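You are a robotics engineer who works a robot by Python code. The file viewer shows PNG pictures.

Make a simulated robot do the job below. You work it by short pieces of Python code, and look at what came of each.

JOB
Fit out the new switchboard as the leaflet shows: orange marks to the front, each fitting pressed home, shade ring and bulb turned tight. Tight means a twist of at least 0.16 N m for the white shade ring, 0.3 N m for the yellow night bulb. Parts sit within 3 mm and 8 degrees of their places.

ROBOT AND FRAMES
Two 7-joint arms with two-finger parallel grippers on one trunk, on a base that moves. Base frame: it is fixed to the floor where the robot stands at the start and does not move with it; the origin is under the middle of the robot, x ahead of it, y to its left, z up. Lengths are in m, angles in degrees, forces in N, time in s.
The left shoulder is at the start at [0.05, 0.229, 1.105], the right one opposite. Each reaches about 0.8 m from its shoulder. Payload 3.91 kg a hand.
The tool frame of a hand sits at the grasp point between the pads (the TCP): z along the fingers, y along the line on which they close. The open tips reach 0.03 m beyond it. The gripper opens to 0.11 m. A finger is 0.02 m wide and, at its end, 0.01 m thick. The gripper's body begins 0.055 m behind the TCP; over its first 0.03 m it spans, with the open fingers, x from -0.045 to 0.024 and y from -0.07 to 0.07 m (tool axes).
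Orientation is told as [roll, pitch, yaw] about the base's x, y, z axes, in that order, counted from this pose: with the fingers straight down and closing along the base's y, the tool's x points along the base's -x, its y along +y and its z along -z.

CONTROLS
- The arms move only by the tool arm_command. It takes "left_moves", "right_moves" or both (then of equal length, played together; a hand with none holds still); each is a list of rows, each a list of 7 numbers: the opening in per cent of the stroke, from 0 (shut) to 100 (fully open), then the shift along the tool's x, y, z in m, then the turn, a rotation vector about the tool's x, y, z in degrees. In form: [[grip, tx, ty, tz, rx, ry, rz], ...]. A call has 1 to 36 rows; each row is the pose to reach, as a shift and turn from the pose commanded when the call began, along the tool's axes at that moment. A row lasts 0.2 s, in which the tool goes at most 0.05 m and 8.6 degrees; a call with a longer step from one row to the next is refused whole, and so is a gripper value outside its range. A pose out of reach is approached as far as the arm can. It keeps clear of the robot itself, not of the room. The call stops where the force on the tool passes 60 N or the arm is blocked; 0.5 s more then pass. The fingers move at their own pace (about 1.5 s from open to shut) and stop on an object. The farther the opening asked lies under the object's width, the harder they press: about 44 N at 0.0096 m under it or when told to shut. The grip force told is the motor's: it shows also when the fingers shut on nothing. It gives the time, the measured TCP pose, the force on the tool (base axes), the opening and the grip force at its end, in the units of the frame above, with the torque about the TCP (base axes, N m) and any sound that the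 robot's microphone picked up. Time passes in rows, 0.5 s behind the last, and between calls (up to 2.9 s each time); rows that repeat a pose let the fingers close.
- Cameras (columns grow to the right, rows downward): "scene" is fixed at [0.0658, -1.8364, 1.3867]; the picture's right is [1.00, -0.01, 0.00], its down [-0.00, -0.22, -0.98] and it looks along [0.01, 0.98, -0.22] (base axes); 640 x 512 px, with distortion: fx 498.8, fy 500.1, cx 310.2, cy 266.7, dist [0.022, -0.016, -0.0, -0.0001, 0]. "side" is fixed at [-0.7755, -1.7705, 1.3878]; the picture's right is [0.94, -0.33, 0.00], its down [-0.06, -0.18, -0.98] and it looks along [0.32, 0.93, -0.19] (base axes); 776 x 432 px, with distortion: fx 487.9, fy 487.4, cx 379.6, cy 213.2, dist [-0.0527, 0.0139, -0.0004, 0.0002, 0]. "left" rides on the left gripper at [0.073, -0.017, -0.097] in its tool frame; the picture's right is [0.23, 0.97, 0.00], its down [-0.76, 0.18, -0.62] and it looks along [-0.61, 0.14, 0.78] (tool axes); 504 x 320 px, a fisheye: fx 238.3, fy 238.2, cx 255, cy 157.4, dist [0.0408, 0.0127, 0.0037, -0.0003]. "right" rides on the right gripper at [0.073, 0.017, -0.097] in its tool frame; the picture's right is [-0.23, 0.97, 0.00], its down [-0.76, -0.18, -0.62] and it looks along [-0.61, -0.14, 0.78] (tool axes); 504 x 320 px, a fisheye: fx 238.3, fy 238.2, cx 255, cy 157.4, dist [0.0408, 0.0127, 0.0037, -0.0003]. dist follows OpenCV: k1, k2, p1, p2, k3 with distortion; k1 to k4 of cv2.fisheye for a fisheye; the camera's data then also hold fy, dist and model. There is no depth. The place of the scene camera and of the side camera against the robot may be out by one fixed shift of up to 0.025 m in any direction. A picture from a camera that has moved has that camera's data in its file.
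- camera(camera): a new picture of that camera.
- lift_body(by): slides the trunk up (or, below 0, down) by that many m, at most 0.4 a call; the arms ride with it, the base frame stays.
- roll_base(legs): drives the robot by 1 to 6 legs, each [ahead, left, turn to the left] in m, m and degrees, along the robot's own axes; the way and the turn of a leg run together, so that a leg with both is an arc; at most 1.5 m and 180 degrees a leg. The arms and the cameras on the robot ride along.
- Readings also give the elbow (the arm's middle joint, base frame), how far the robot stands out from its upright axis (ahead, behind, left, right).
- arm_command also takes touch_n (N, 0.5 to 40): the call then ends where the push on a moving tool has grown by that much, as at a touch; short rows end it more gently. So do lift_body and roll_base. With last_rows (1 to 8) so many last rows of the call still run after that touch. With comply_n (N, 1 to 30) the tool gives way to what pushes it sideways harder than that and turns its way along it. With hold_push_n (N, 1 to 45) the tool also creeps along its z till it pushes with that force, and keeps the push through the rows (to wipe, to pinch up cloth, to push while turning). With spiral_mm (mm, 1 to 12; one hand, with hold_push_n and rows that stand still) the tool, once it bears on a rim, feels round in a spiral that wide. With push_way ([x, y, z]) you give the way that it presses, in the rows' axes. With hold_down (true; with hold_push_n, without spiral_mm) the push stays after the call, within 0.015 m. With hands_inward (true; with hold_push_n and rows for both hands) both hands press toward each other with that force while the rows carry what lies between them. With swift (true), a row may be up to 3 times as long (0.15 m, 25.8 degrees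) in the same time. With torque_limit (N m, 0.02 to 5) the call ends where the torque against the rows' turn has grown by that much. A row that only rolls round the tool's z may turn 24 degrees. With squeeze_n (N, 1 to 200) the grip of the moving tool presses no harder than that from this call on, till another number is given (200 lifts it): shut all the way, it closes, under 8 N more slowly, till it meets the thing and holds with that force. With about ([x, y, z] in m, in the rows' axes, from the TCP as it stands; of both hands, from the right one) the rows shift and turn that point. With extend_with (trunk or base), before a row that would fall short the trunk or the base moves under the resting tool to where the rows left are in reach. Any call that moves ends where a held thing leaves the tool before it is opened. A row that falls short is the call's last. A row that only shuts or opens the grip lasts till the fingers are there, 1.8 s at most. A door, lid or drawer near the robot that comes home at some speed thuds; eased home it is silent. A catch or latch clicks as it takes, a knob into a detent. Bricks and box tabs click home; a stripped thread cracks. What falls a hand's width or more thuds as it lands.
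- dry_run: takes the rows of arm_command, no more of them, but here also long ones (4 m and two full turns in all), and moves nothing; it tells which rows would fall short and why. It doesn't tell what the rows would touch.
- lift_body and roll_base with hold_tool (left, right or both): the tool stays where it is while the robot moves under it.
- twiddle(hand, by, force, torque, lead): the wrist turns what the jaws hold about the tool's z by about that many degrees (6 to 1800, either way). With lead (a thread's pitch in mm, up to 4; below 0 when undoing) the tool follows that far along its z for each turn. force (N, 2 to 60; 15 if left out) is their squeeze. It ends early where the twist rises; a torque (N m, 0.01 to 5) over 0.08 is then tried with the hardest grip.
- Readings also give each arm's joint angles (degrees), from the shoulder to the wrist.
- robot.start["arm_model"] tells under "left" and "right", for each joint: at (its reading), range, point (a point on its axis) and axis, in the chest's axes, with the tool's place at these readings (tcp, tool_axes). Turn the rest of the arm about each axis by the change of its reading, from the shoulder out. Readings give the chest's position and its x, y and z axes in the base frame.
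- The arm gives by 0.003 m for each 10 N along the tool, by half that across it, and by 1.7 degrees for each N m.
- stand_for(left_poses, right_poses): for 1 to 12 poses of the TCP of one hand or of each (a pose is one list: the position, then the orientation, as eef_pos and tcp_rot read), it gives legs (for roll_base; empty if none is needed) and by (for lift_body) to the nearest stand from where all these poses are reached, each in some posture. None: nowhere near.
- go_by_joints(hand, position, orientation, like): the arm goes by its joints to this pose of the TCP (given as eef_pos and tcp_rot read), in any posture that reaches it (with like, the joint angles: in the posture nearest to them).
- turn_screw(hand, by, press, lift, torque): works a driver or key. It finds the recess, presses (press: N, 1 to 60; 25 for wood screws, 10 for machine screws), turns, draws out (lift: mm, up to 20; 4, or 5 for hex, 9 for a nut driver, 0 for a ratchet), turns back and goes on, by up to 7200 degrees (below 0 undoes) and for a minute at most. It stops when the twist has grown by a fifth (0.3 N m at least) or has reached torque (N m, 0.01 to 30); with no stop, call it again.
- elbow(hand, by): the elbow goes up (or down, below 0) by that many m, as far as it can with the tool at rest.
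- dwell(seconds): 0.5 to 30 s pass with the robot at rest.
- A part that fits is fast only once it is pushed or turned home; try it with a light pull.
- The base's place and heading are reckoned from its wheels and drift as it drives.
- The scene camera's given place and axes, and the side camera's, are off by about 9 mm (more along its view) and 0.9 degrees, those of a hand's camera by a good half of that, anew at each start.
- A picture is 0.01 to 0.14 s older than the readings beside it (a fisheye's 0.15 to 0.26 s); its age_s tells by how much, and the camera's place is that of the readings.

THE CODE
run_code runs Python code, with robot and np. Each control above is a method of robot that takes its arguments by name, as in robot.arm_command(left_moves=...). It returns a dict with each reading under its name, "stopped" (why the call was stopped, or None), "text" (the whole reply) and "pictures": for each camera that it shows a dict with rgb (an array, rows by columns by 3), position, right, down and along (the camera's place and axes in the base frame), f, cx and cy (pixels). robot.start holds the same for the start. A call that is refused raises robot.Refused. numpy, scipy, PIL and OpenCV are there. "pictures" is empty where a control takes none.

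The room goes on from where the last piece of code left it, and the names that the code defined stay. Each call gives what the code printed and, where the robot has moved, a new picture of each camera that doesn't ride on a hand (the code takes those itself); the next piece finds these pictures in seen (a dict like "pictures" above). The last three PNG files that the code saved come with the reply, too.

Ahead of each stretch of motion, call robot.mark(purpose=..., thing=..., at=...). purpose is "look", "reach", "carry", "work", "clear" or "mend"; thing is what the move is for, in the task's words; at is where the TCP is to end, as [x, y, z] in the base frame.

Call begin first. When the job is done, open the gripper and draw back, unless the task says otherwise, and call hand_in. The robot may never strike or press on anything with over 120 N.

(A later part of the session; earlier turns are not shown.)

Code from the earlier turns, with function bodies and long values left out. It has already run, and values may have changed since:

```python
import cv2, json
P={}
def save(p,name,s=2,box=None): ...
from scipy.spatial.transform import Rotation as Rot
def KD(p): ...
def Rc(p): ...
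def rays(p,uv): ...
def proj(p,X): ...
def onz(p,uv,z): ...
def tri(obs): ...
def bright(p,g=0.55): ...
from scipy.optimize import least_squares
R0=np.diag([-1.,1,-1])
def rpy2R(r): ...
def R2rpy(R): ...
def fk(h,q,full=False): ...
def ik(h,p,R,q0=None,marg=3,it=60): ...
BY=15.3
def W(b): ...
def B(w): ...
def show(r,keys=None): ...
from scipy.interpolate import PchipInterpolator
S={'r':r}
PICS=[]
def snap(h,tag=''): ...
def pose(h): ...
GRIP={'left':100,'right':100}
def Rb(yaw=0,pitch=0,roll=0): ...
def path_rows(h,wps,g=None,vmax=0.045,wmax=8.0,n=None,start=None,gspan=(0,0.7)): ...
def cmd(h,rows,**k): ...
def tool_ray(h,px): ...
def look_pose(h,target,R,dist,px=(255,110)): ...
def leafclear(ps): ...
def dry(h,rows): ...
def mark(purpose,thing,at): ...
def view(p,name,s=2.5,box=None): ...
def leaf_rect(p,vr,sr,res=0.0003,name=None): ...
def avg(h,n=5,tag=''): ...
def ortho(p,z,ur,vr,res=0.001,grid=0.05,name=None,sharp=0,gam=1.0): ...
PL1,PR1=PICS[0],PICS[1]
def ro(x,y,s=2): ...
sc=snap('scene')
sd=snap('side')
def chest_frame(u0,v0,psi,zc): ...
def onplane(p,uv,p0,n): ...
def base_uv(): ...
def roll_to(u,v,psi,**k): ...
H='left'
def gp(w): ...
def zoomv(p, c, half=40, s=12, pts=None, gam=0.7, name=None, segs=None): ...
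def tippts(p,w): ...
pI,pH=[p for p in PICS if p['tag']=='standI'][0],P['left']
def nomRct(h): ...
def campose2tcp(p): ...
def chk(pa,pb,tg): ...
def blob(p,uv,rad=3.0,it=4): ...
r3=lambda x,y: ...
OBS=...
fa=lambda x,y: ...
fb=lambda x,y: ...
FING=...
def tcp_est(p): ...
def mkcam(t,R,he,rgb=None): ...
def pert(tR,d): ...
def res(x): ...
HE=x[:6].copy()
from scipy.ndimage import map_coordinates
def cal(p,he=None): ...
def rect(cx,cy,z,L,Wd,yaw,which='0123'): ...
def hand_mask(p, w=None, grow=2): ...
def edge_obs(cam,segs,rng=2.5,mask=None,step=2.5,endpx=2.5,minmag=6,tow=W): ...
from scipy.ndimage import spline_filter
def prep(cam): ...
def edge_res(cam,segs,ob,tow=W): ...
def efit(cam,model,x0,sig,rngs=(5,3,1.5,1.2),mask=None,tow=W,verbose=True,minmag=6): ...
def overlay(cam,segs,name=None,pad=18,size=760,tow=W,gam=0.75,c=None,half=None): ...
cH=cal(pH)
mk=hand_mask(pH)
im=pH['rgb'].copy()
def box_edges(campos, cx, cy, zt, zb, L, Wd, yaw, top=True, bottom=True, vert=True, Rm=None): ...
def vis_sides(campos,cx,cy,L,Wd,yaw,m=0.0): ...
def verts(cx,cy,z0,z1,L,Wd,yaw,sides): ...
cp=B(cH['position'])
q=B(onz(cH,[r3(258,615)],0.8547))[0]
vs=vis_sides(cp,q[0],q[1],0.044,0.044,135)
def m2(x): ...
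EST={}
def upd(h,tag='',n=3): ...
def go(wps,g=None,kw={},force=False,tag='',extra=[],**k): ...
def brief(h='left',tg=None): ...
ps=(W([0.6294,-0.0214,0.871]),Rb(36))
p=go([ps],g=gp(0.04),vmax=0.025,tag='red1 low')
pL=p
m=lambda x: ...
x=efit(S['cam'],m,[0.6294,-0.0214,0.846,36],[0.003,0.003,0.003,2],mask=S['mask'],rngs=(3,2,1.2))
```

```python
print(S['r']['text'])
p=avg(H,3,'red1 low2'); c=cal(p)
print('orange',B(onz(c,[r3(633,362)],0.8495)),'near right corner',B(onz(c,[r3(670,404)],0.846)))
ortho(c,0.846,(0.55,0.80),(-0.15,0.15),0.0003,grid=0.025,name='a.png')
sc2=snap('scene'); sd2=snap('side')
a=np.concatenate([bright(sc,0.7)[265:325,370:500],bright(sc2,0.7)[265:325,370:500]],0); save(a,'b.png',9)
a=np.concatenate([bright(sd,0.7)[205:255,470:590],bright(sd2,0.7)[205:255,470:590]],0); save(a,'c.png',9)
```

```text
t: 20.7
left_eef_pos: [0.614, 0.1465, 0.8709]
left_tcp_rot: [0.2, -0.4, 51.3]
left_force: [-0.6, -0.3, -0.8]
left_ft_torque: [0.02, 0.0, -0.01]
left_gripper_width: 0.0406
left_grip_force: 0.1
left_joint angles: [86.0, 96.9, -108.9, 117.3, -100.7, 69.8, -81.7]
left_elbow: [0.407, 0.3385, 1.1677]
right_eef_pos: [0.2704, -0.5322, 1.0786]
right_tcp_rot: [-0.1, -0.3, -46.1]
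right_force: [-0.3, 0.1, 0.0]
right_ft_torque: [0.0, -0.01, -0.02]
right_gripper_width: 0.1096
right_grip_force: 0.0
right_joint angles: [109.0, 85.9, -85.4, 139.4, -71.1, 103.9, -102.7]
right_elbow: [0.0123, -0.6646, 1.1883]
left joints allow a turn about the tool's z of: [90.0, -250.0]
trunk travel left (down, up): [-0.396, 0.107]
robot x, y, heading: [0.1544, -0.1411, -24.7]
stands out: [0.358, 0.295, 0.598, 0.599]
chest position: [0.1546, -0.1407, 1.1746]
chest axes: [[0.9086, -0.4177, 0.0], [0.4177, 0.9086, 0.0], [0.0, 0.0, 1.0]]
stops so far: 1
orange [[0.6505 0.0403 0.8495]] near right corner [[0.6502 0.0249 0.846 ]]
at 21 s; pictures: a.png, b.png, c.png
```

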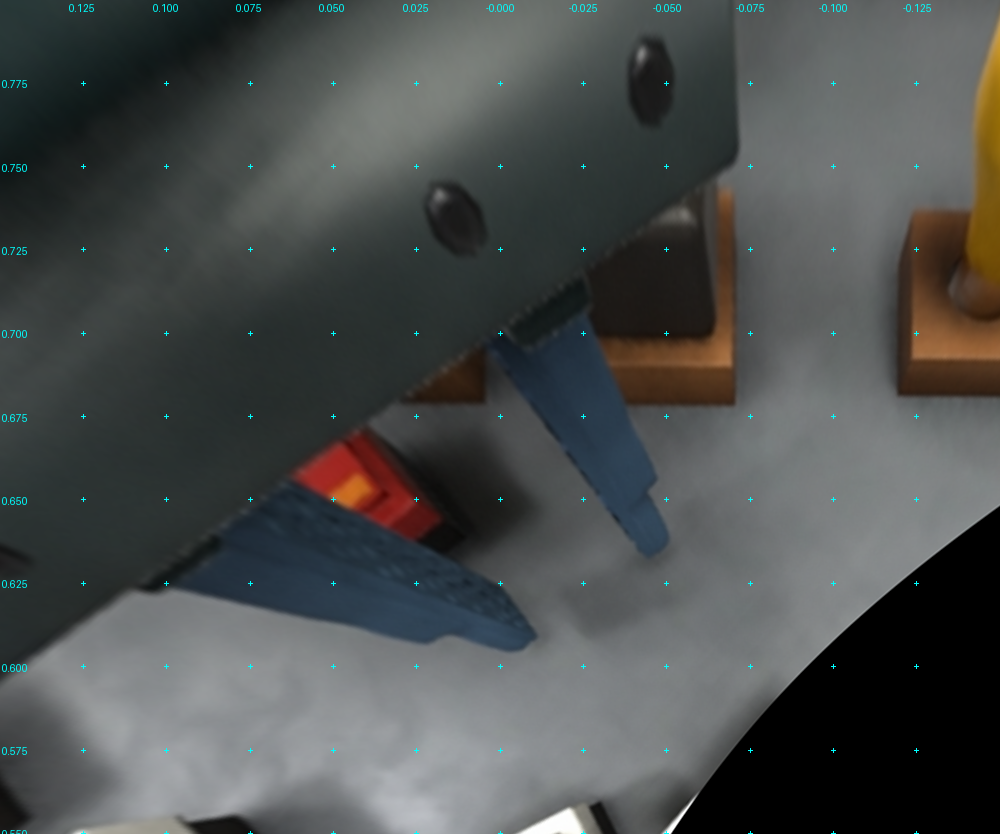

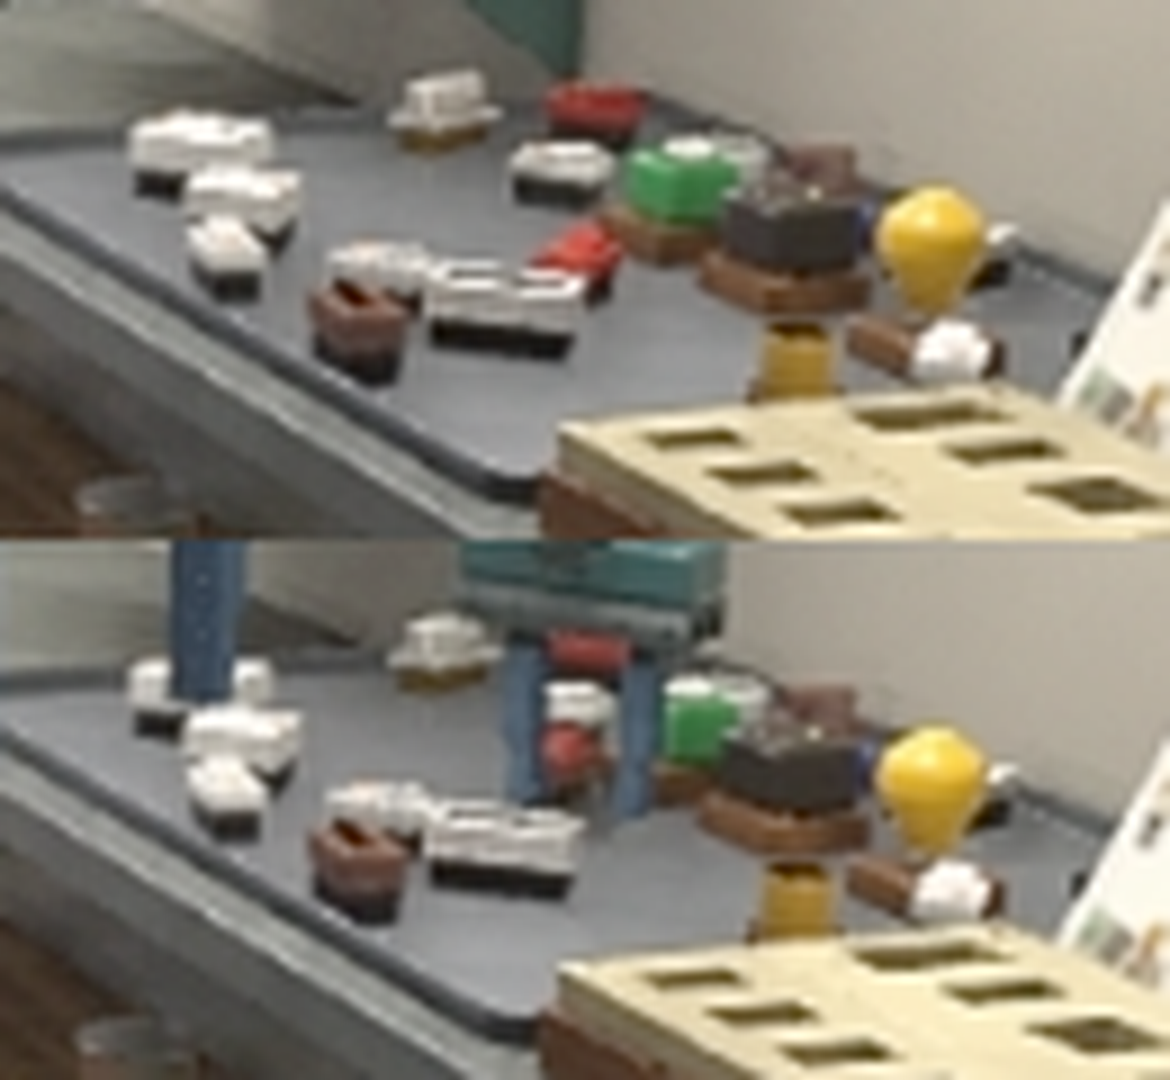

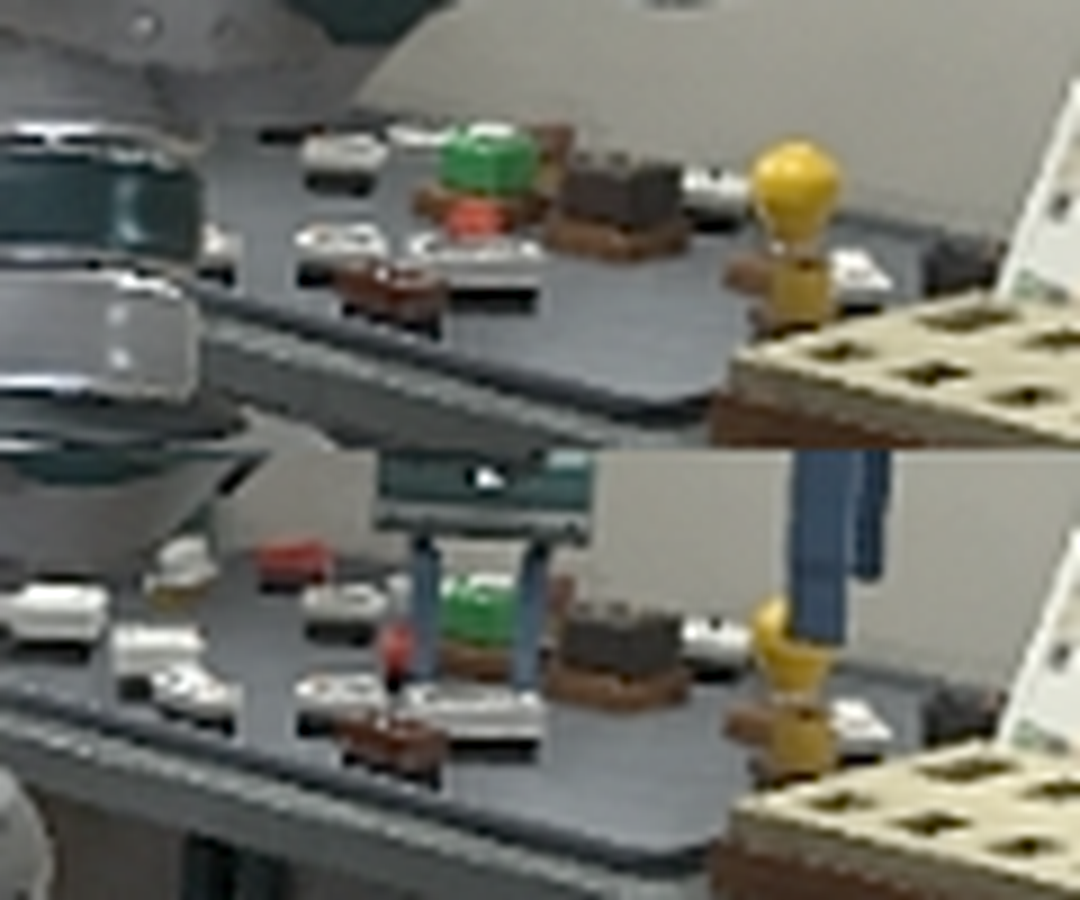

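```python
mark('mend','red switch',W([0.6594,0.0469,0.871]))
p=go([(W([0.634,-0.012,0.895]),Rb(36)),(W([0.6594,0.0469,0.902]),Rb(36))],vmax=0.03,tag='red1 hover2'); view(p,'l.png',3); pH2=p
m=lambda x: rect(x[0],x[1],x[2],0.0437,0.0261,x[3])
x=efit(S['cam'],m,[0.6594,0.0469,0.846,36],[0.003,0.003,0.003,2],mask=S['mask'],rngs=(3,2,1.2))
overlay(S['cam'],m(x),'a.png',pad=30);
```

```text
t=22.1 uvz [0.6582 0.0479 0.902 ] rpy [-0.1  0.2 36. ] F [-0.8  0.8  0. ] T [-0.01 -0.01 -0.02] w 0.0406 g 0.1 q [92, 106, -107, 111, -96, 76, -98] zc 1.1756 ('err', [-1.2, 1.0, -0.0])
   >> left joints allow a turn about the tool's z of: [70.0, -270.0]
fit [ 0.6616  0.0467  0.846  39.8568] n 38 rms 0.42 per edge [11, 0, 12, 15]
at 22 s; pictures: scene, side, l.png, a.png
```

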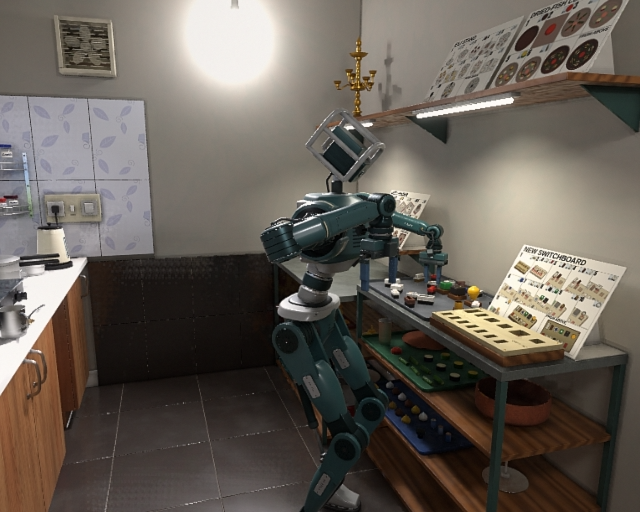

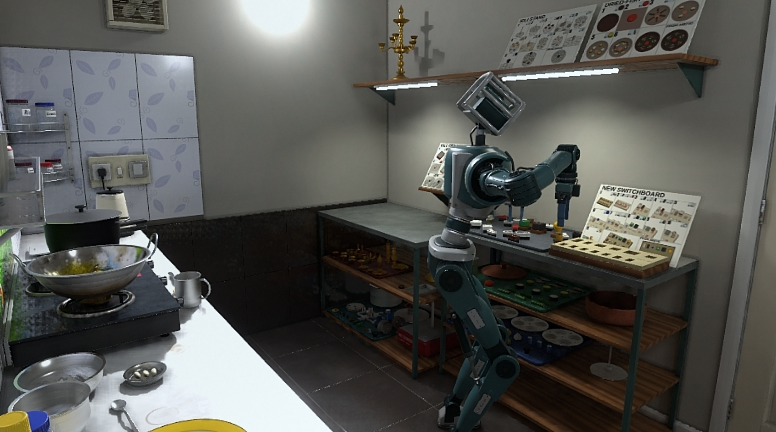

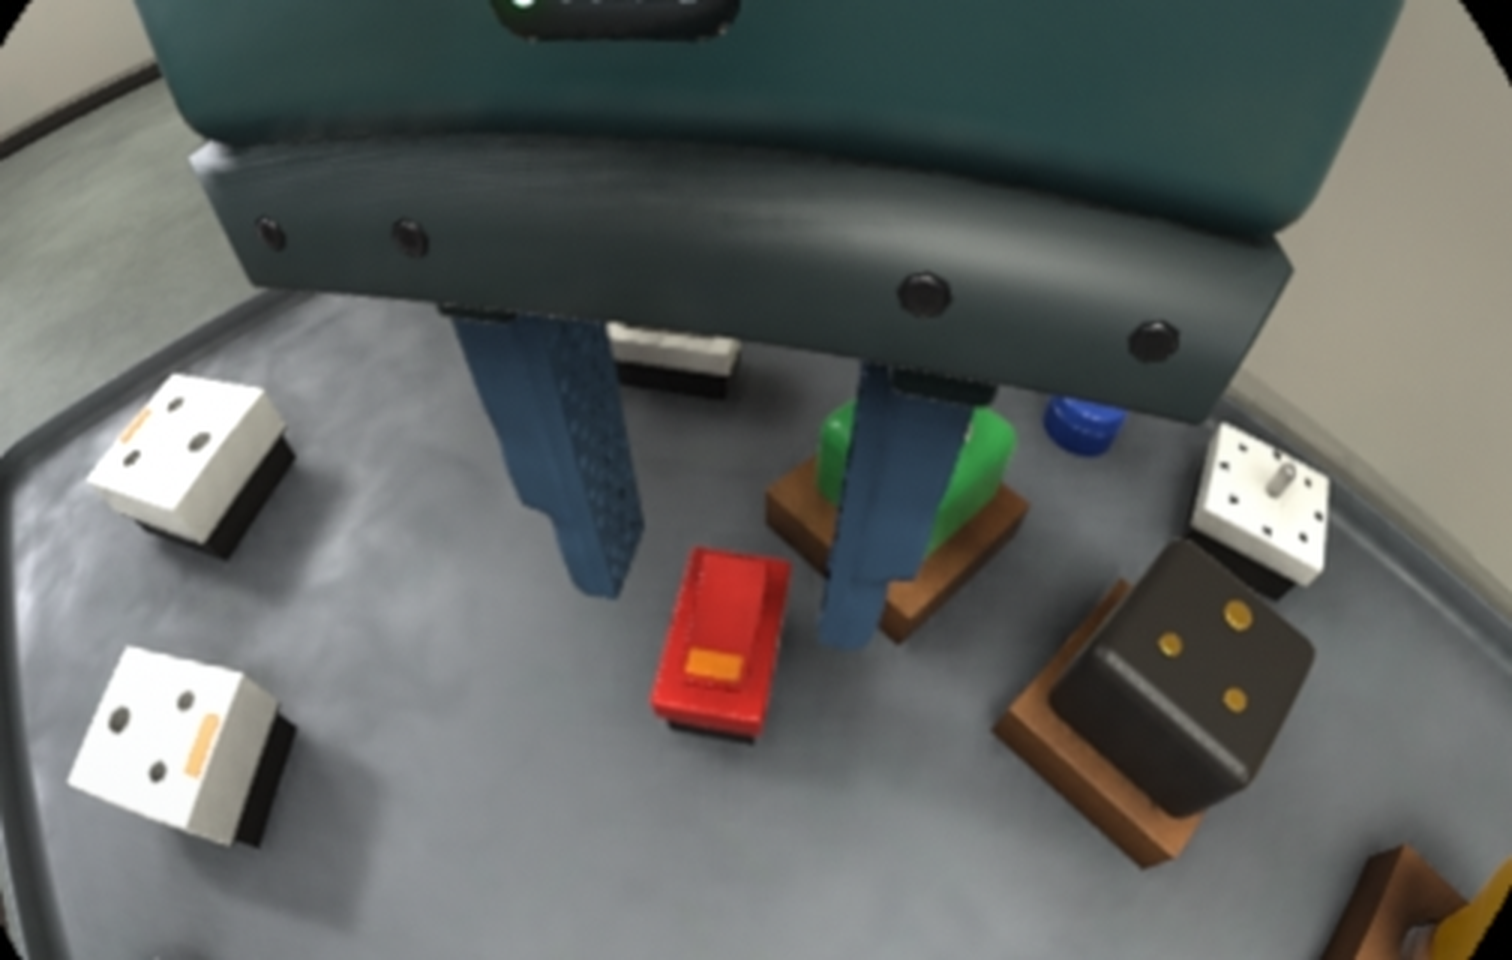

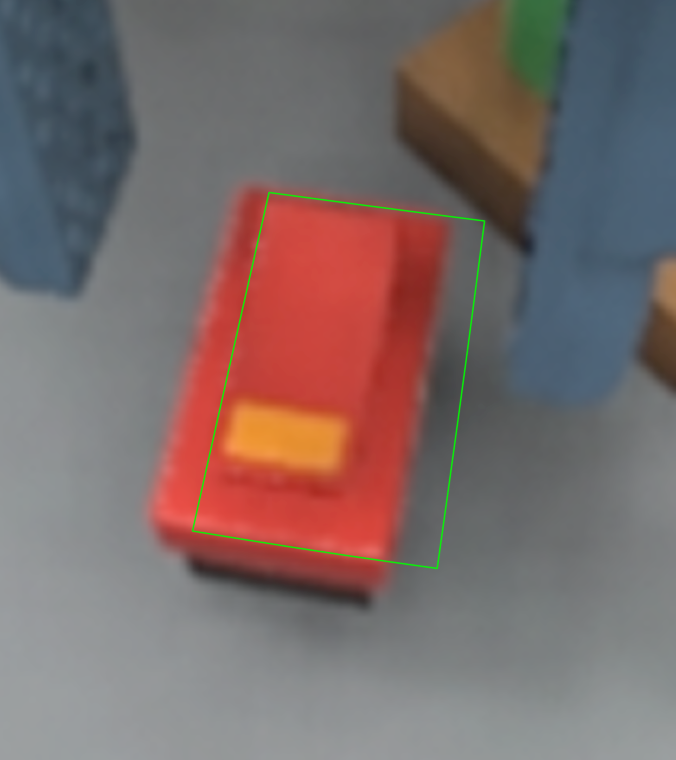

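```python
def add(k,p,xy,rd,s=3):
    uv=ro(*xy,s); c=blob(p,uv,rd)
    if np.linalg.norm(c-uv)>1.5: print('moved',k,p['tag'],c-uv); return
    OBS.setdefault(k,[]).append((p,c))
for k,xy,rd in [('sS1',(100,441),5),('sS2',(162,419),4),('sS3',(127,471),4),('sL1',(203,256),4),('sL3',(141,274),3.5),('sL2',(183,236),3),('swaO',(253,762),14),('swbO',(40,768),9)]: add(k,pL,xy,rd)
for k,xy,rd in [('sS1',(119,719),6),('sS2',(186,700),5),('sS3',(157,771),5),('sL1',(199,441),5),('sL3',(131,458),4),('sL2',(175,404),4),('pinT',(1238,615),7),('pinL',(1170,644),6),('pinR',(1235,699),6)]: add(k,pH2,xy,rd)
OBS['sL3']=[o for o in OBS['sL3'] if o[0] is not PL1]
for k,a,b in [('rg1',(1069,417),(1234,499)),('rg2',(1096,439),(1267,531)),('rg3',(1128,443),(1303,537)),('rg4',(1146,428),(1319,515))]:
    add(k,pH,a,2.5); add(k,pH2,b,2.7)
def runBA():
    global HE
    views=[]; names=[k for k in OBS if len(OBS[k])>1]
    for k in names:
        for p,_ in OBS[k]:
            if not any(p is q for q in views): views.append(p)
    X0=np.array([tri(OBS[k])[0] for k in names]); nv=len(views); T0=[tcp_est(p) for p in views]
    per=[[(i,uv) for i,k in enumerate(names) for q,uv in OBS[k] if q is p] for p in views]
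    def res(x):
        he=x[:6]; ft=x[6:8]; dv=x[8:8+6*nv].reshape(-1,6); X=X0+x[8+6*nv:].reshape(-1,3)*1e-3
        e=[he[:3]/4,he[3:]/0.4,ft/np.array([0.7,0.4])]
        for p,d,t,L in zip(views,dv,T0,per):
            e+= [d[:3]/([6,6,0.7] if p is PL1 else 0.6),d[3:]/([0.12,0.12,0.6] if p is PL1 else 0.12)]
            e.append(((proj(mkcam(*pert(t,d),he),X[[i for i,_ in L]])-np.array([uv for _,uv in L]))/0.2).ravel())
        c0=mkcam(np.zeros(3),np.eye(3),he)
        for Xf,uv in FING:
            Xf=np.array(Xf)+np.array([np.sign(Xf[0])*ft[0],np.sign(Xf[1])*ft[1],0])*1e-3; e.append((proj(c0,Xf)[0]-uv)/0.6)
        return np.concatenate(e)
    sol=least_squares(res,np.r_[HE,np.zeros(2+6*nv+3*len(names))]); x=sol.x; sdv=np.sqrt(np.diag(np.linalg.inv(sol.jac.T@sol.jac)))
    print('he',x[:6],sdv[:6],'ft',x[6:8],'max res',abs(sol.fun).max()); print(x[8:8+6*nv].reshape(-1,6).round(2)); o=8+6*nv
    for i,k in enumerate(names): print(k,B(X0[i]+x[o+3*i:o+3+3*i]*1e-3),sdv[o+3*i:o+3+3*i].round(1))
    HE=x[:6].copy()
runBA()
def gradimg(cam):
    if 'gx' not in cam:
        im=cv2.GaussianBlur(cam['rgb'].astype(np.float32),(0,0),0.6); cam['gx']=cv2.Sobel(im,-1,1,0)/8; cam['gy']=cv2.Sobel(im,-1,0,1)/8
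def escore(cam,segs,mask=None,tow=W,n=10,cap=30):
    gradimg(cam); Sg=np.array(segs); ts=np.linspace(0.08,0.92,n)
    X=Sg[:,None,0]+ts[None,:,None]*(Sg[:,None,1]-Sg[:,None,0]); q=proj(cam,tow(X.reshape(-1,3))).reshape(len(Sg),n,2)
    tg=np.gradient(q,axis=1); tg/=np.linalg.norm(tg,axis=2,keepdims=True)+1e-9
    qx,qy=q[...,0].astype(np.float32),q[...,1].astype(np.float32)
    g=-tg[...,1:]*cv2.remap(cam['gx'],qx,qy,cv2.INTER_LINEAR)+tg[...,:1]*cv2.remap(cam['gy'],qx,qy,cv2.INTER_LINEAR)
    v=np.sqrt(np.minimum(np.linalg.norm(g,axis=-1),cap))
    if mask is not None: v=np.where(mask[qy.round().astype(int).clip(0,319),qx.round().astype(int).clip(0,503)],2.0,v)
    return v.mean()
def coarse(cam,model,x0,idx,spans,steps,mask=None,tow=W):
    import itertools
    best=(-1,None)
    for d in itertools.product(*[np.arange(-s,s+1e-9,t) for s,t in zip(spans,steps)]):
        x=np.array(x0,float); x[idx]+=d; sc_=escore(cam,model(x),mask,tow)
        if sc_>best[0]: best=(sc_,x)
    return best[1]
cam=cal(pH2); mk=hand_mask(pH2)
def swm(x,L=0.044,Wd=0.026,hp=0.009,cam=None):
    vs=vis_sides(B((cam or S['cam'])['position']),x[0],x[1],L,Wd,x[3],0.02)
    return rect(x[0],x[1],x[2],L,Wd,x[3])+rect(x[0],x[1],x[2]-hp,L,Wd,x[3],vs)
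S['cam']=cam
x=coarse(cam,swm,[0.6594,0.0469,0.846,37],[0,1,3],[0.006,0.006,6],[0.001,0.001,3],mk)
x=efit(cam,swm,x,[0.003,0.003,0.003,2],mask=mk,rngs=(2,1.5,1.2))
overlay(cam,swm(x),'a.png',pad=30);
```

```text
moved swaO red1 low [5.1808 3.1866]
moved rg4 red1 hover [-1.5961 -0.4919]
he [ 0.0332 -4.6772 -0.3604 -0.0542 -0.1411 -0.2868] [0.6704 0.4505 0.864  0.1638 0.1619 0.1318] ft [-0.3506  0.3557] max res 2.2958822225655635
[[-0.33  0.03 -0.05 -0.01  0.06  0.09]
 [-0.12  0.83  0.36  0.1   0.18 -0.07]
 [ 0.36 -1.66  0.27 -0.01 -0.03  0.09]
 [ 0.16 -1.38 -0.09 -0.04 -0.12  0.05]
 [ 0.28  0.53 -0.42 -0.02 -0.04  0.02]]
pinT [ 0.74   -0.0398  0.8696] [0.9 0.8 1.4]
pinL [ 0.7202 -0.0302  0.8693] [0.9 0.8 1.4]
pinR [ 0.7199 -0.0493  0.8697] [0.8 0.7 1.4]
redO [ 0.6205 -0.0266  0.849 ] [0.6 0.8 1.7]
swaO [0.5326 0.002  0.8499] [0.6 0.7 1.5]
swbO [0.4813 0.0318 0.8498] [0.7 0.7 1.2]
sS1 [0.5154 0.1196 0.8559] [0.7 0.9 1.2]
sS2 [0.5363 0.1121 0.8559] [0.7 0.9 1.2]
sS3 [0.5229 0.0985 0.856 ] [0.7 0.8 1.2]
sL1 [0.5625 0.2037 0.8562] [0.8 1.4 1.3]
sL2 [0.557  0.233  0.8562] [0.9 1.6 1.4]
sL3 [0.5367 0.2172 0.8566] [1.1 1.7 1.4]
swcO [ 0.692  -0.2177  0.8478] [1.6 0.9 2.8]
blkO [ 0.7889 -0.2276  0.8481] [1.9 1.  1.9]
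screw [ 0.6414 -0.3218  0.8621] [1.9 0.7 3.1]
rg1 [ 0.8044 -0.0254  0.8442] [1.8 1.1 1.9]
rg2 [ 0.8013 -0.0398  0.845 ] [1.8 1.  1.9]
rg3 [ 0.8091 -0.0509  0.8457] [1.8 1.  1.9]
fit [ 0.6589  0.0504  0.8454 38.4316] n 80 rms 0.34 per edge [12, 21, 14, 20, 13]
at 22 s; pictures: a.png
```

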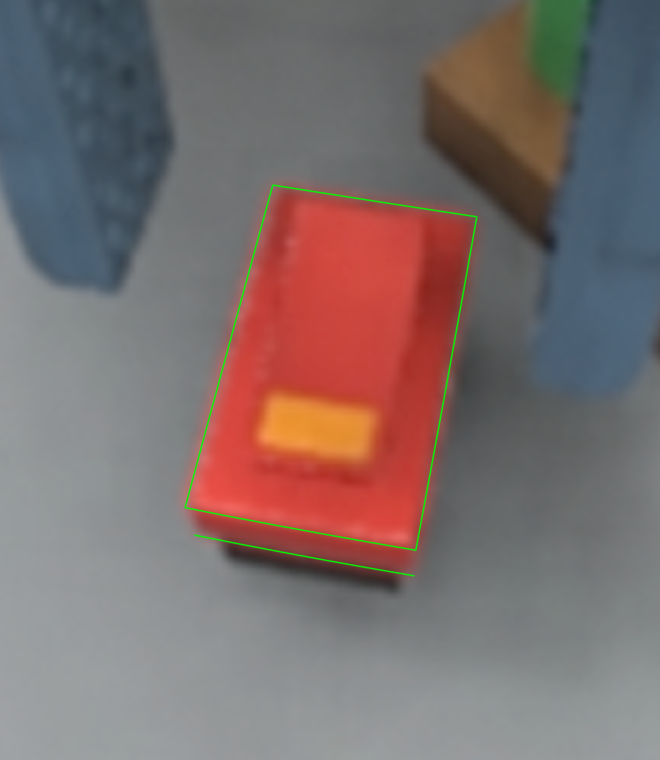

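```python
ZSW=0.8457
def locate_sw(x0,span=0.006,yspan=6,zs=0.0015,name='a.png'):
    cam,mk=S['cam'],S['mask']
    x=coarse(cam,swm,x0,[0,1,3],[span,span,yspan],[0.001,0.001,3],mk) if span else x0
    x=efit(cam,swm,x,[0.003,0.003,zs,2],mask=mk,rngs=(2,1.5,1.2)); sc_=escore(cam,swm(x),mk); print('score',round(float(sc_),2))
    if name: overlay(cam,swm(x),name,pad=25,size=560)
    return x,sc_
def grip(w,**kw):
    r=cmd('left',[[gp(w),0,0,0,0,0,0]],**kw); p=upd('left','grip'); brief(); return p
ps=(W([0.6589,0.0504,0.8695]),Rb(38))
mark('reach','red switch',ps[0])
p=go([ps],vmax=0.02,tag='red1 low3')
x,sc_=locate_sw([0.6589,0.0504,ZSW,38],0.003,3,0.003)
if sc_>3.3 and np.hypot(*(x[:2]-B(EST[H][0])[:2]))<0.003:
    p=grip(0.0); view(p,'l.png',3)
    x,sc_=locate_sw(x,0.003,3,0.003,'b.png')
```

```text
t=23.0 uvz [0.6609 0.0489 0.8694] rpy [ 0.3 -0.2 38.1] F [0.7 0.6 0.9] T [-0.01 -0.03  0.  ] w 0.0406 g 0.0 q [89, 103, -111, 108, -97, 69, -96] zc 1.1756 ('err', [2.0, -1.5, -0.1])
   >> left joints allow a turn about the tool's z of: [70.0, -260.0]
fit [ 0.6592  0.0467  0.8447 38.3583] n 95 rms 0.31 per edge [14, 24, 17, 24, 16]
score 4.94
t=23.8 uvz [0.6608 0.0488 0.8694] rpy [ 0.3 -0.2 38.1] F [0.3 0.  0.4] T [-0.01  0.01 -0.03] w 0.0246 g 43.5 q [89, 103, -111, 108, -97, 69, -96] zc 1.1756 
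   >> left joints allow a turn about the tool's z of: [70.0, -260.0]
fit [ 0.6588  0.0477  0.8459 37.6853] n 54 rms 0.24 per edge [10, 5, 17, 6, 16]
score 3.83
at 24 s; pictures: scene, side, a.png, l.png, b.png
```

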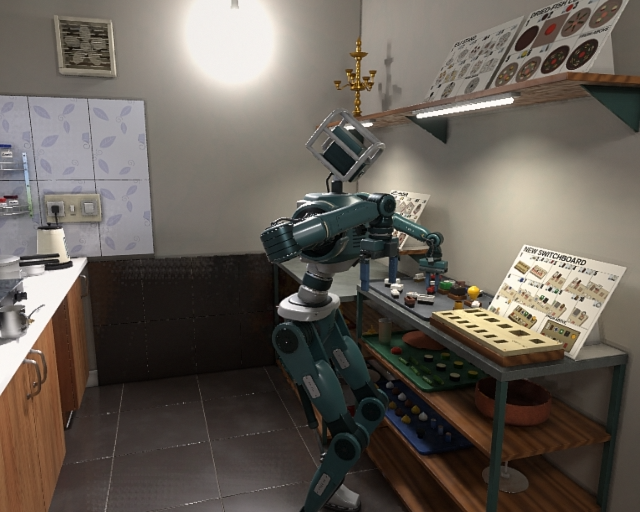

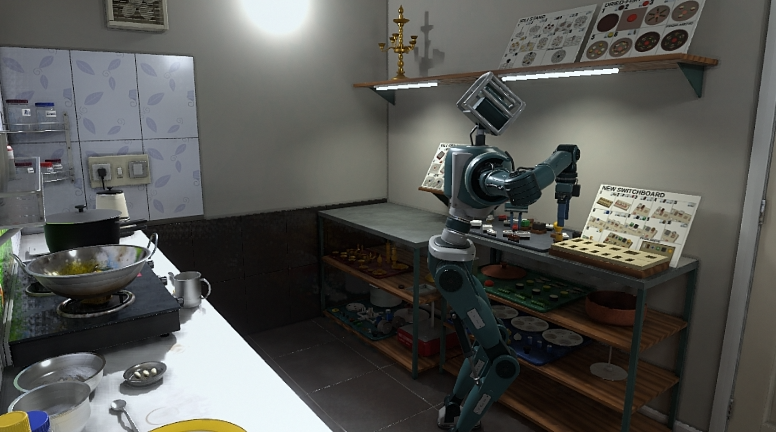

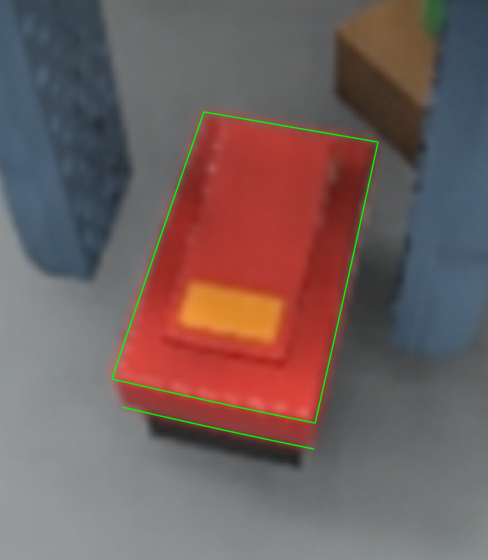

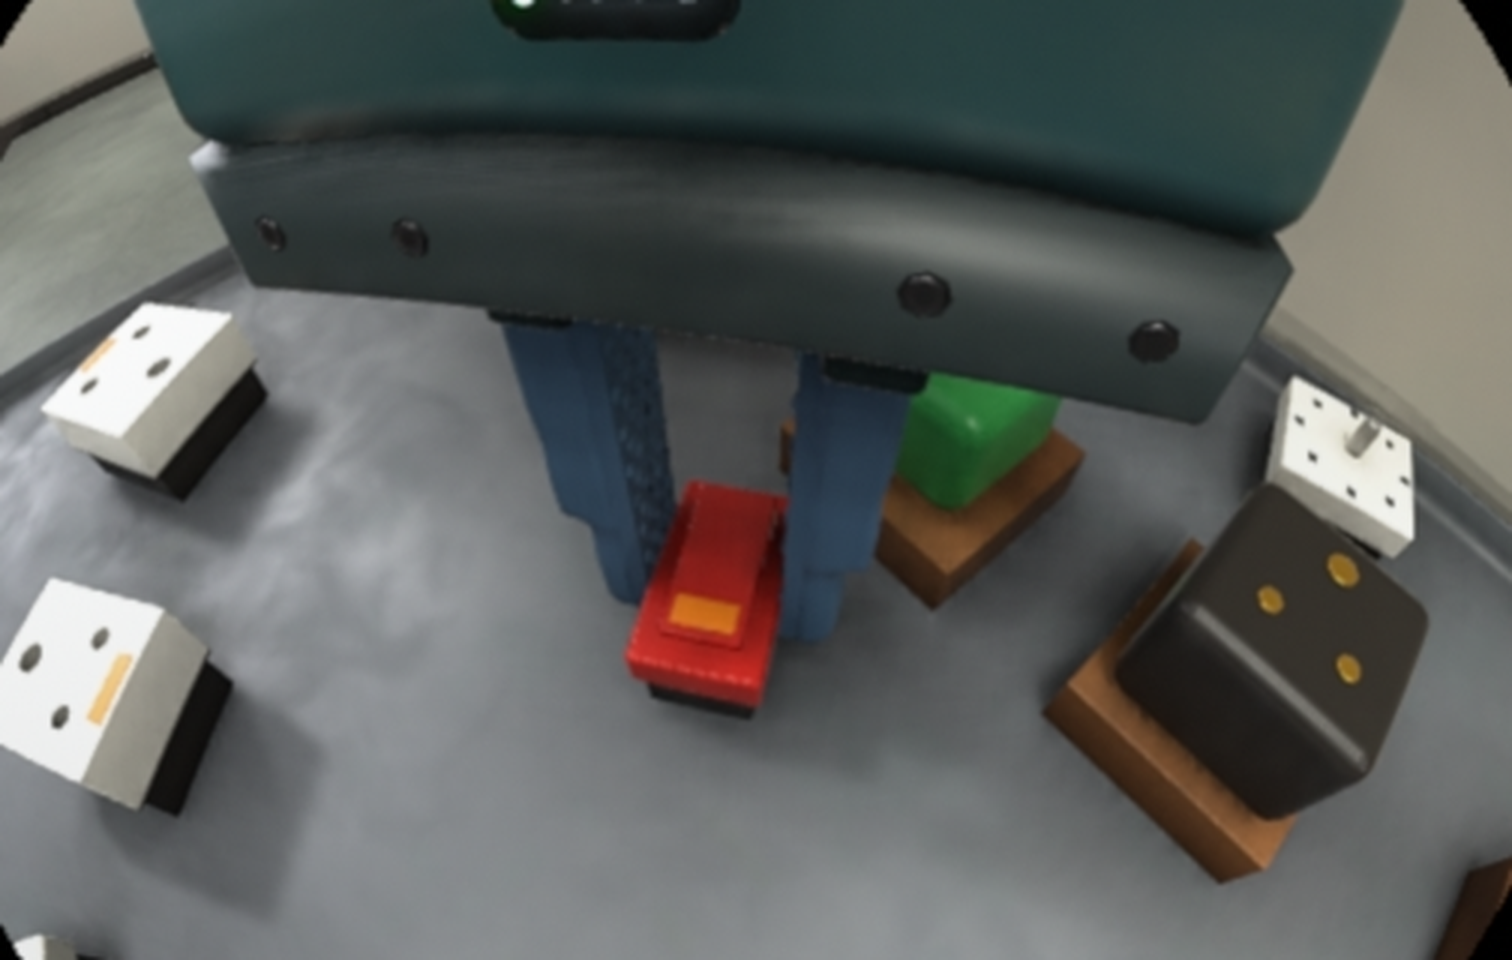

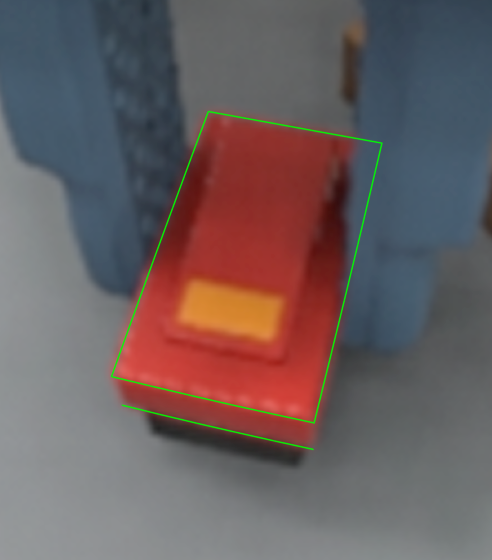

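```python
pL2=[p for p in PICS if p['tag']=='red1 low2'][0]
for k in ['sS1','sS2','swbO','sL1']:
    uv=[u for q,u in OBS[k] if q is pL][0]; print(k,blob(pL2,uv,5)-blob(pL,uv,5))
print(pL['position'],pL2['position'],pL['age_s'],pL2['age_s'])
pa=P['left']; pb=avg(H,3,'grip2'); print(pa['position'],pb['position'],pa['age_s'],pb['age_s'])
for xy in [(1343,570),(1270,599),(100,637),(158,367)]: print(blob(pb,r3(*xy),6)-blob(pa,r3(*xy),6))
plow=[p for p in PICS if p['tag']=='red1 low3'][0]
print('low vs grip'); 
for xy in [(1343,570),(1270,599),(100,637),(158,367)]: print(blob(plow,r3(*xy),6)-blob(pb,r3(*xy),6))
for p in [pH,pL,pH2,plow,pb]:
    print(p['tag'],'read',B(p['tcp'][0]),R2rpy(p['tcp'][1]),'cam',B(campose2tcp(p)[0]),R2rpy(campose2tcp(p)[1]).round(2))
    c=cal(p)
    if p is plow or p is pb: print('  pinT',B(onz(c,[blob(p,r3(1343,570),7)],0.8696)),'sS2',B(onz(c,[blob(p,r3(100,637),5)],0.856)))
    for k,z in [('pinT',0.8696),('sS2',0.856)]:
        for q,uv in OBS[k]:
            if q is p: print('  ',k,B(onz(c,[uv],z)))
```

```text
sS1 [ 0.0045 -0.0033]
sS2 [-0.0065  0.0065]
swbO [-0.0022 -0.0032]
sL1 [-0.05   -0.0645]
[0.5796 0.0794 0.967 ] [0.5796 0.0794 0.967 ] 0.18 0.18
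[0.594  0.1524 0.9669] [0.594  0.1524 0.9669] 0.163 0.163
[0.0007 0.0064]
[0.005  0.0017]
[-0.0024  0.0042]
[-0.0103  0.0028]
low vs grip
[ 0.437  -1.5053]
[ 0.5345 -1.6973]
[-0.6697 -1.5031]
[-0.3417 -1.2238]
red1 hover read [ 0.6306 -0.0143  0.9408] [-0.3  0.2 48.1] cam [ 0.6298 -0.0131  0.9412] [-0.13  0.14 48.05]
   pinT [[ 0.7402 -0.0407  0.8696]]
   sS2 [[0.5366 0.1099 0.856 ]]
red1 low read [ 0.6309 -0.0207  0.8709] [ 0.2 -0.4 51.3] cam [ 0.6293 -0.0192  0.8704] [ 0.23 -0.24 51.18]
   sS2 [[0.5357 0.1125 0.856 ]]
red1 hover2 read [0.6583 0.0474 0.9022] [-0.1  0.2 51.3] cam [0.6582 0.0485 0.9018] [-0.18  0.28 51.27]
   pinT [[ 0.74   -0.0384  0.8696]]
   sS2 [[0.5364 0.1139 0.856 ]]
red1 low3 read [0.6617 0.0485 0.8686] [ 0.3 -0.2 53.5] cam [0.6601 0.0492 0.8702] [ 0.3  -0.13 53.38]
  pinT [[ 0.74   -0.0422  0.8696]] sS2 [[0.5367 0.1098 0.856 ]]
grip2 read [0.6615 0.0485 0.8686] [ 0.3 -0.2 53.5] cam [0.66   0.0492 0.8702] [ 0.3  -0.13 53.37]
  pinT [[ 0.7412 -0.0421  0.8696]] sS2 [[0.5362 0.1114 0.856 ]]
at 24 s; pictures: none, as the robot has not moved
```

```python
cI=cal(pI)
ortho(cI,0.862,(0.43,0.68),(-0.72,-0.29),0.0003,grid=0.025,name='a.png')
ortho(PR1,0.862,(0.43,0.68),(-0.72,-0.29),0.0003,grid=0.025,name='b.png');
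```

```text
at 24 s; pictures: a.png, b.png
```

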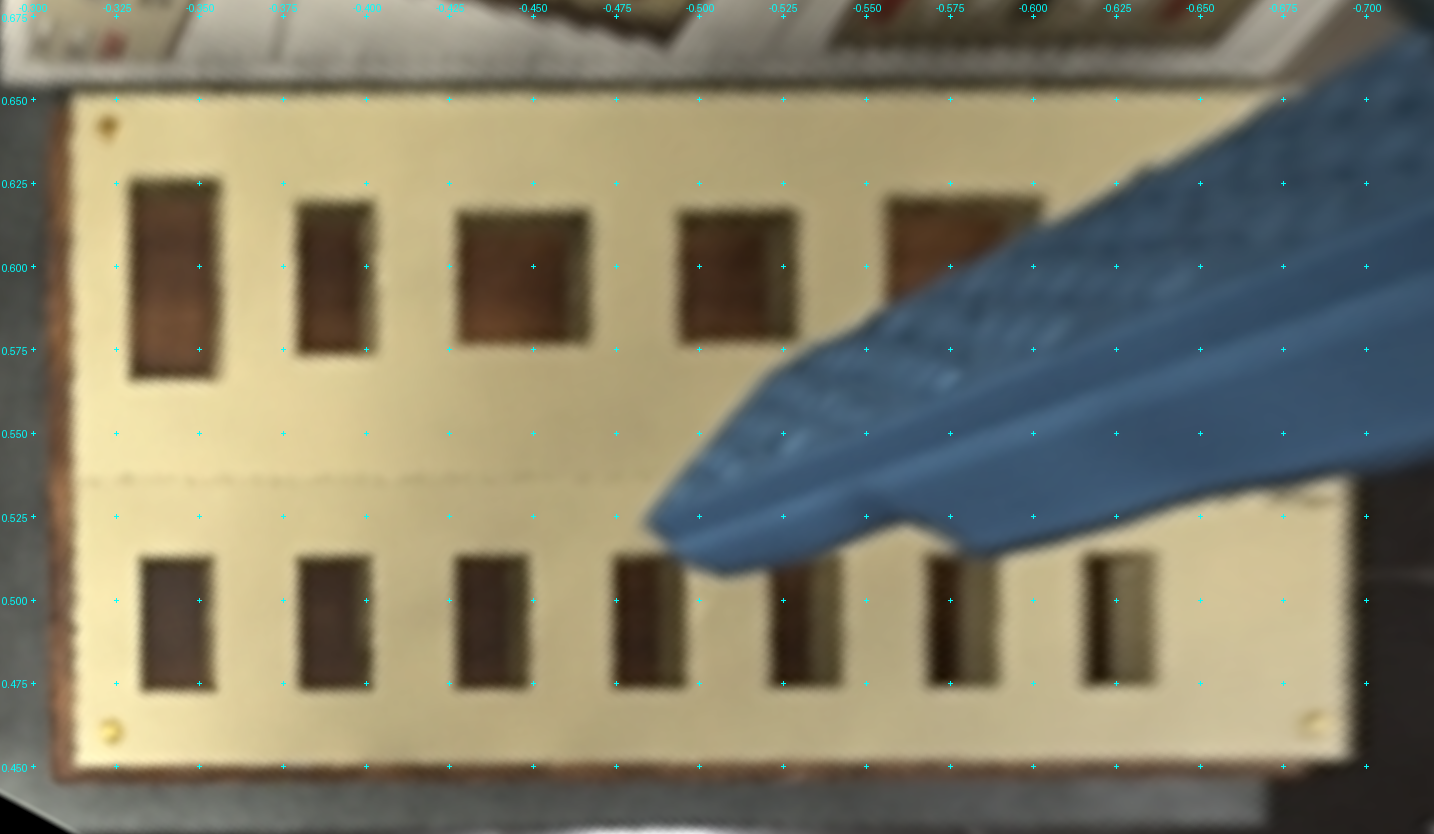

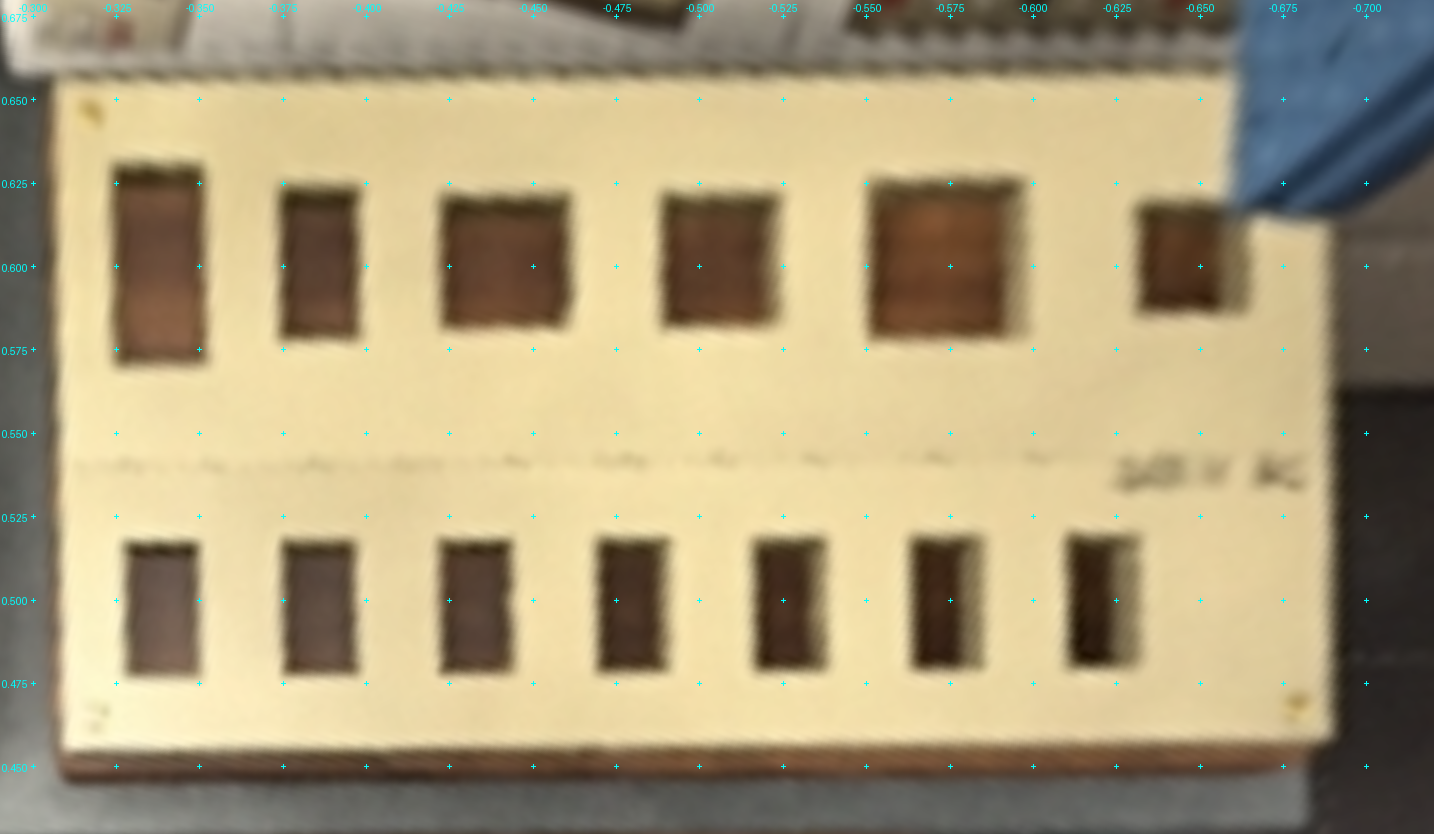

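```python
def path_rows(h,wps,g=None,vmax=0.045,wmax=8.0,start=None,gspan=(0,0.7),tail=(0.55,0.2,0.04,0.004),head=(0.5,)):
    p0,R0_=start or pose(h)
    Ps=np.array([p0]+[np.array(w[0],float) for w in wps]); Rs=[R0_]+[w[1] for w in wps]
    # orientation is interpolated in roll/pitch/yaw-free form: yaw about the vertical, then tilt in the tool frame
    def split(R):
        M=R@R0.T; yaw=np.degrees(np.arctan2(M[1,0]-M[0,1],M[0,0]+M[1,1]))
        return yaw,Rot.from_matrix(Rot.from_euler('z',-yaw,degrees=True).as_matrix()@M).as_rotvec(degrees=True)[:2]
    O=[]
    for i,R in enumerate(Rs):
        y,t=split(R)
        if i:
            y=O[-1][0]+(y-O[-1][0]+180)%360-180
            if len(wps[i-1])>2: y+=wps[i-1][2]
        O.append([y,*t])
    O=np.array(O)
    seg=[max(np.linalg.norm(Ps[i+1]-Ps[i])/vmax,np.linalg.norm(O[i+1]-O[i])/wmax,0.05) for i in range(len(wps))]
    T=np.r_[0,np.cumsum(seg)]; Y=np.c_[B(Ps),O]
    f=PchipInterpolator(T,Y) if len(wps)>1 else (lambda t: Y[0]+np.outer(t/T[-1],Y[1]-Y[0]))
    tt=np.linspace(0,T[-1],400); yy=f(tt)
    ds=np.maximum(np.linalg.norm(np.diff(yy[:,:3],axis=0),axis=1)/vmax,np.linalg.norm(np.diff(yy[:,3:],axis=0),axis=1)/wmax)+1e-9
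    s=np.r_[0,np.cumsum(ds)]; L=s[-1]
    nm=int(max(0,np.ceil(L-sum(tail)-sum(head)))); w=np.r_[head,np.ones(nm),tail]; N=len(w)
    yy=f(np.interp(np.cumsum(w)/w.sum()*L,s,tt)); rows=[]
    g0=GRIP[h]; g=g0 if g is None else g
    for i,y in enumerate(yy):
        fr=np.clip(((i+1)/N-gspan[0])/(gspan[1]-gspan[0]),0,1)
        R=Rot.from_euler('z',y[3],degrees=True).as_matrix()@Rot.from_rotvec([y[4],y[5],0],degrees=True).as_matrix()@R0
        rows.append([float(g0+(g-g0)*fr)]+(R0_.T@(W(y[:3])-p0)).tolist()+Rot.from_matrix(R0_.T@R).as_rotvec(degrees=True).tolist())
    return rows
SL={'F%d'%(i+1):[0,-0.0471*i,0.040,0.022] for i in range(7)}
SL.update(B1=[0.103,0.001,0.060,0.027],B2=[0.103,-0.0475,0.046,0.0235],B3=[0.103,-0.1035,0.040,0.040],B4=[0.103,-0.168,0.040,0.036],B5=[0.103,-0.236,0.047,0.047],B6=[0.103,-0.3095,0.033,0.033])
BRD=np.array([0.493,-0.3435,0.862,0.15,0,0])   # F1 centre u,v,z, yaw, roll, pitch
def b2b(X,bp=None):
    bp=BRD if bp is None else bp
    return np.array(X,float)@Rot.from_euler('xyz',[bp[4],bp[5],bp[3]],degrees=True).as_matrix().T+bp[:3]
def slot(k,dz=0,bp=None): return b2b([SL[k][0],SL[k][1],dz],bp)
FILLED={}
def board_segs(bp,SLd=None):
    segs=[s for k,(a,b,L,Wd) in (SLd or SL).items() if k not in FILLED for s in rect(a,b,0,L,Wd,0)]
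    return list(b2b(np.array(segs).reshape(-1,3),bp).reshape(-1,2,3))
p0=B(EST[H][0]); tg=slot('F1',0.057)
mark('carry','red switch',W(slot('F1',0.0325)))
p=go([(W(p0+[-0.003,-0.003,0.04]),Rb(38)),(W([0.59,-0.11,0.955]),Rb(22)),(W(tg+[0.002,0.015,0.025]),Rb(2)),(W(tg),Rb(0))],tag='F1 hover'); view(p,'l.png',3); pF1=p
```

```text
t=27.0 uvz [ 0.4921 -0.345   0.9192] rpy [-0.  -0.1  0.4] F [-1.   0.3  0.6] T [ 0.02 -0.01  0.01] w 0.0246 g 43.3 q [90, 36, -102, 112, -95, 79, -63] zc 1.1744 ('err', [-0.9, -1.5, 0.2])
   >> left joints allow a turn about the tool's z of: [100.0, -240.0]
at 27 s; pictures: scene, side, l.png
```

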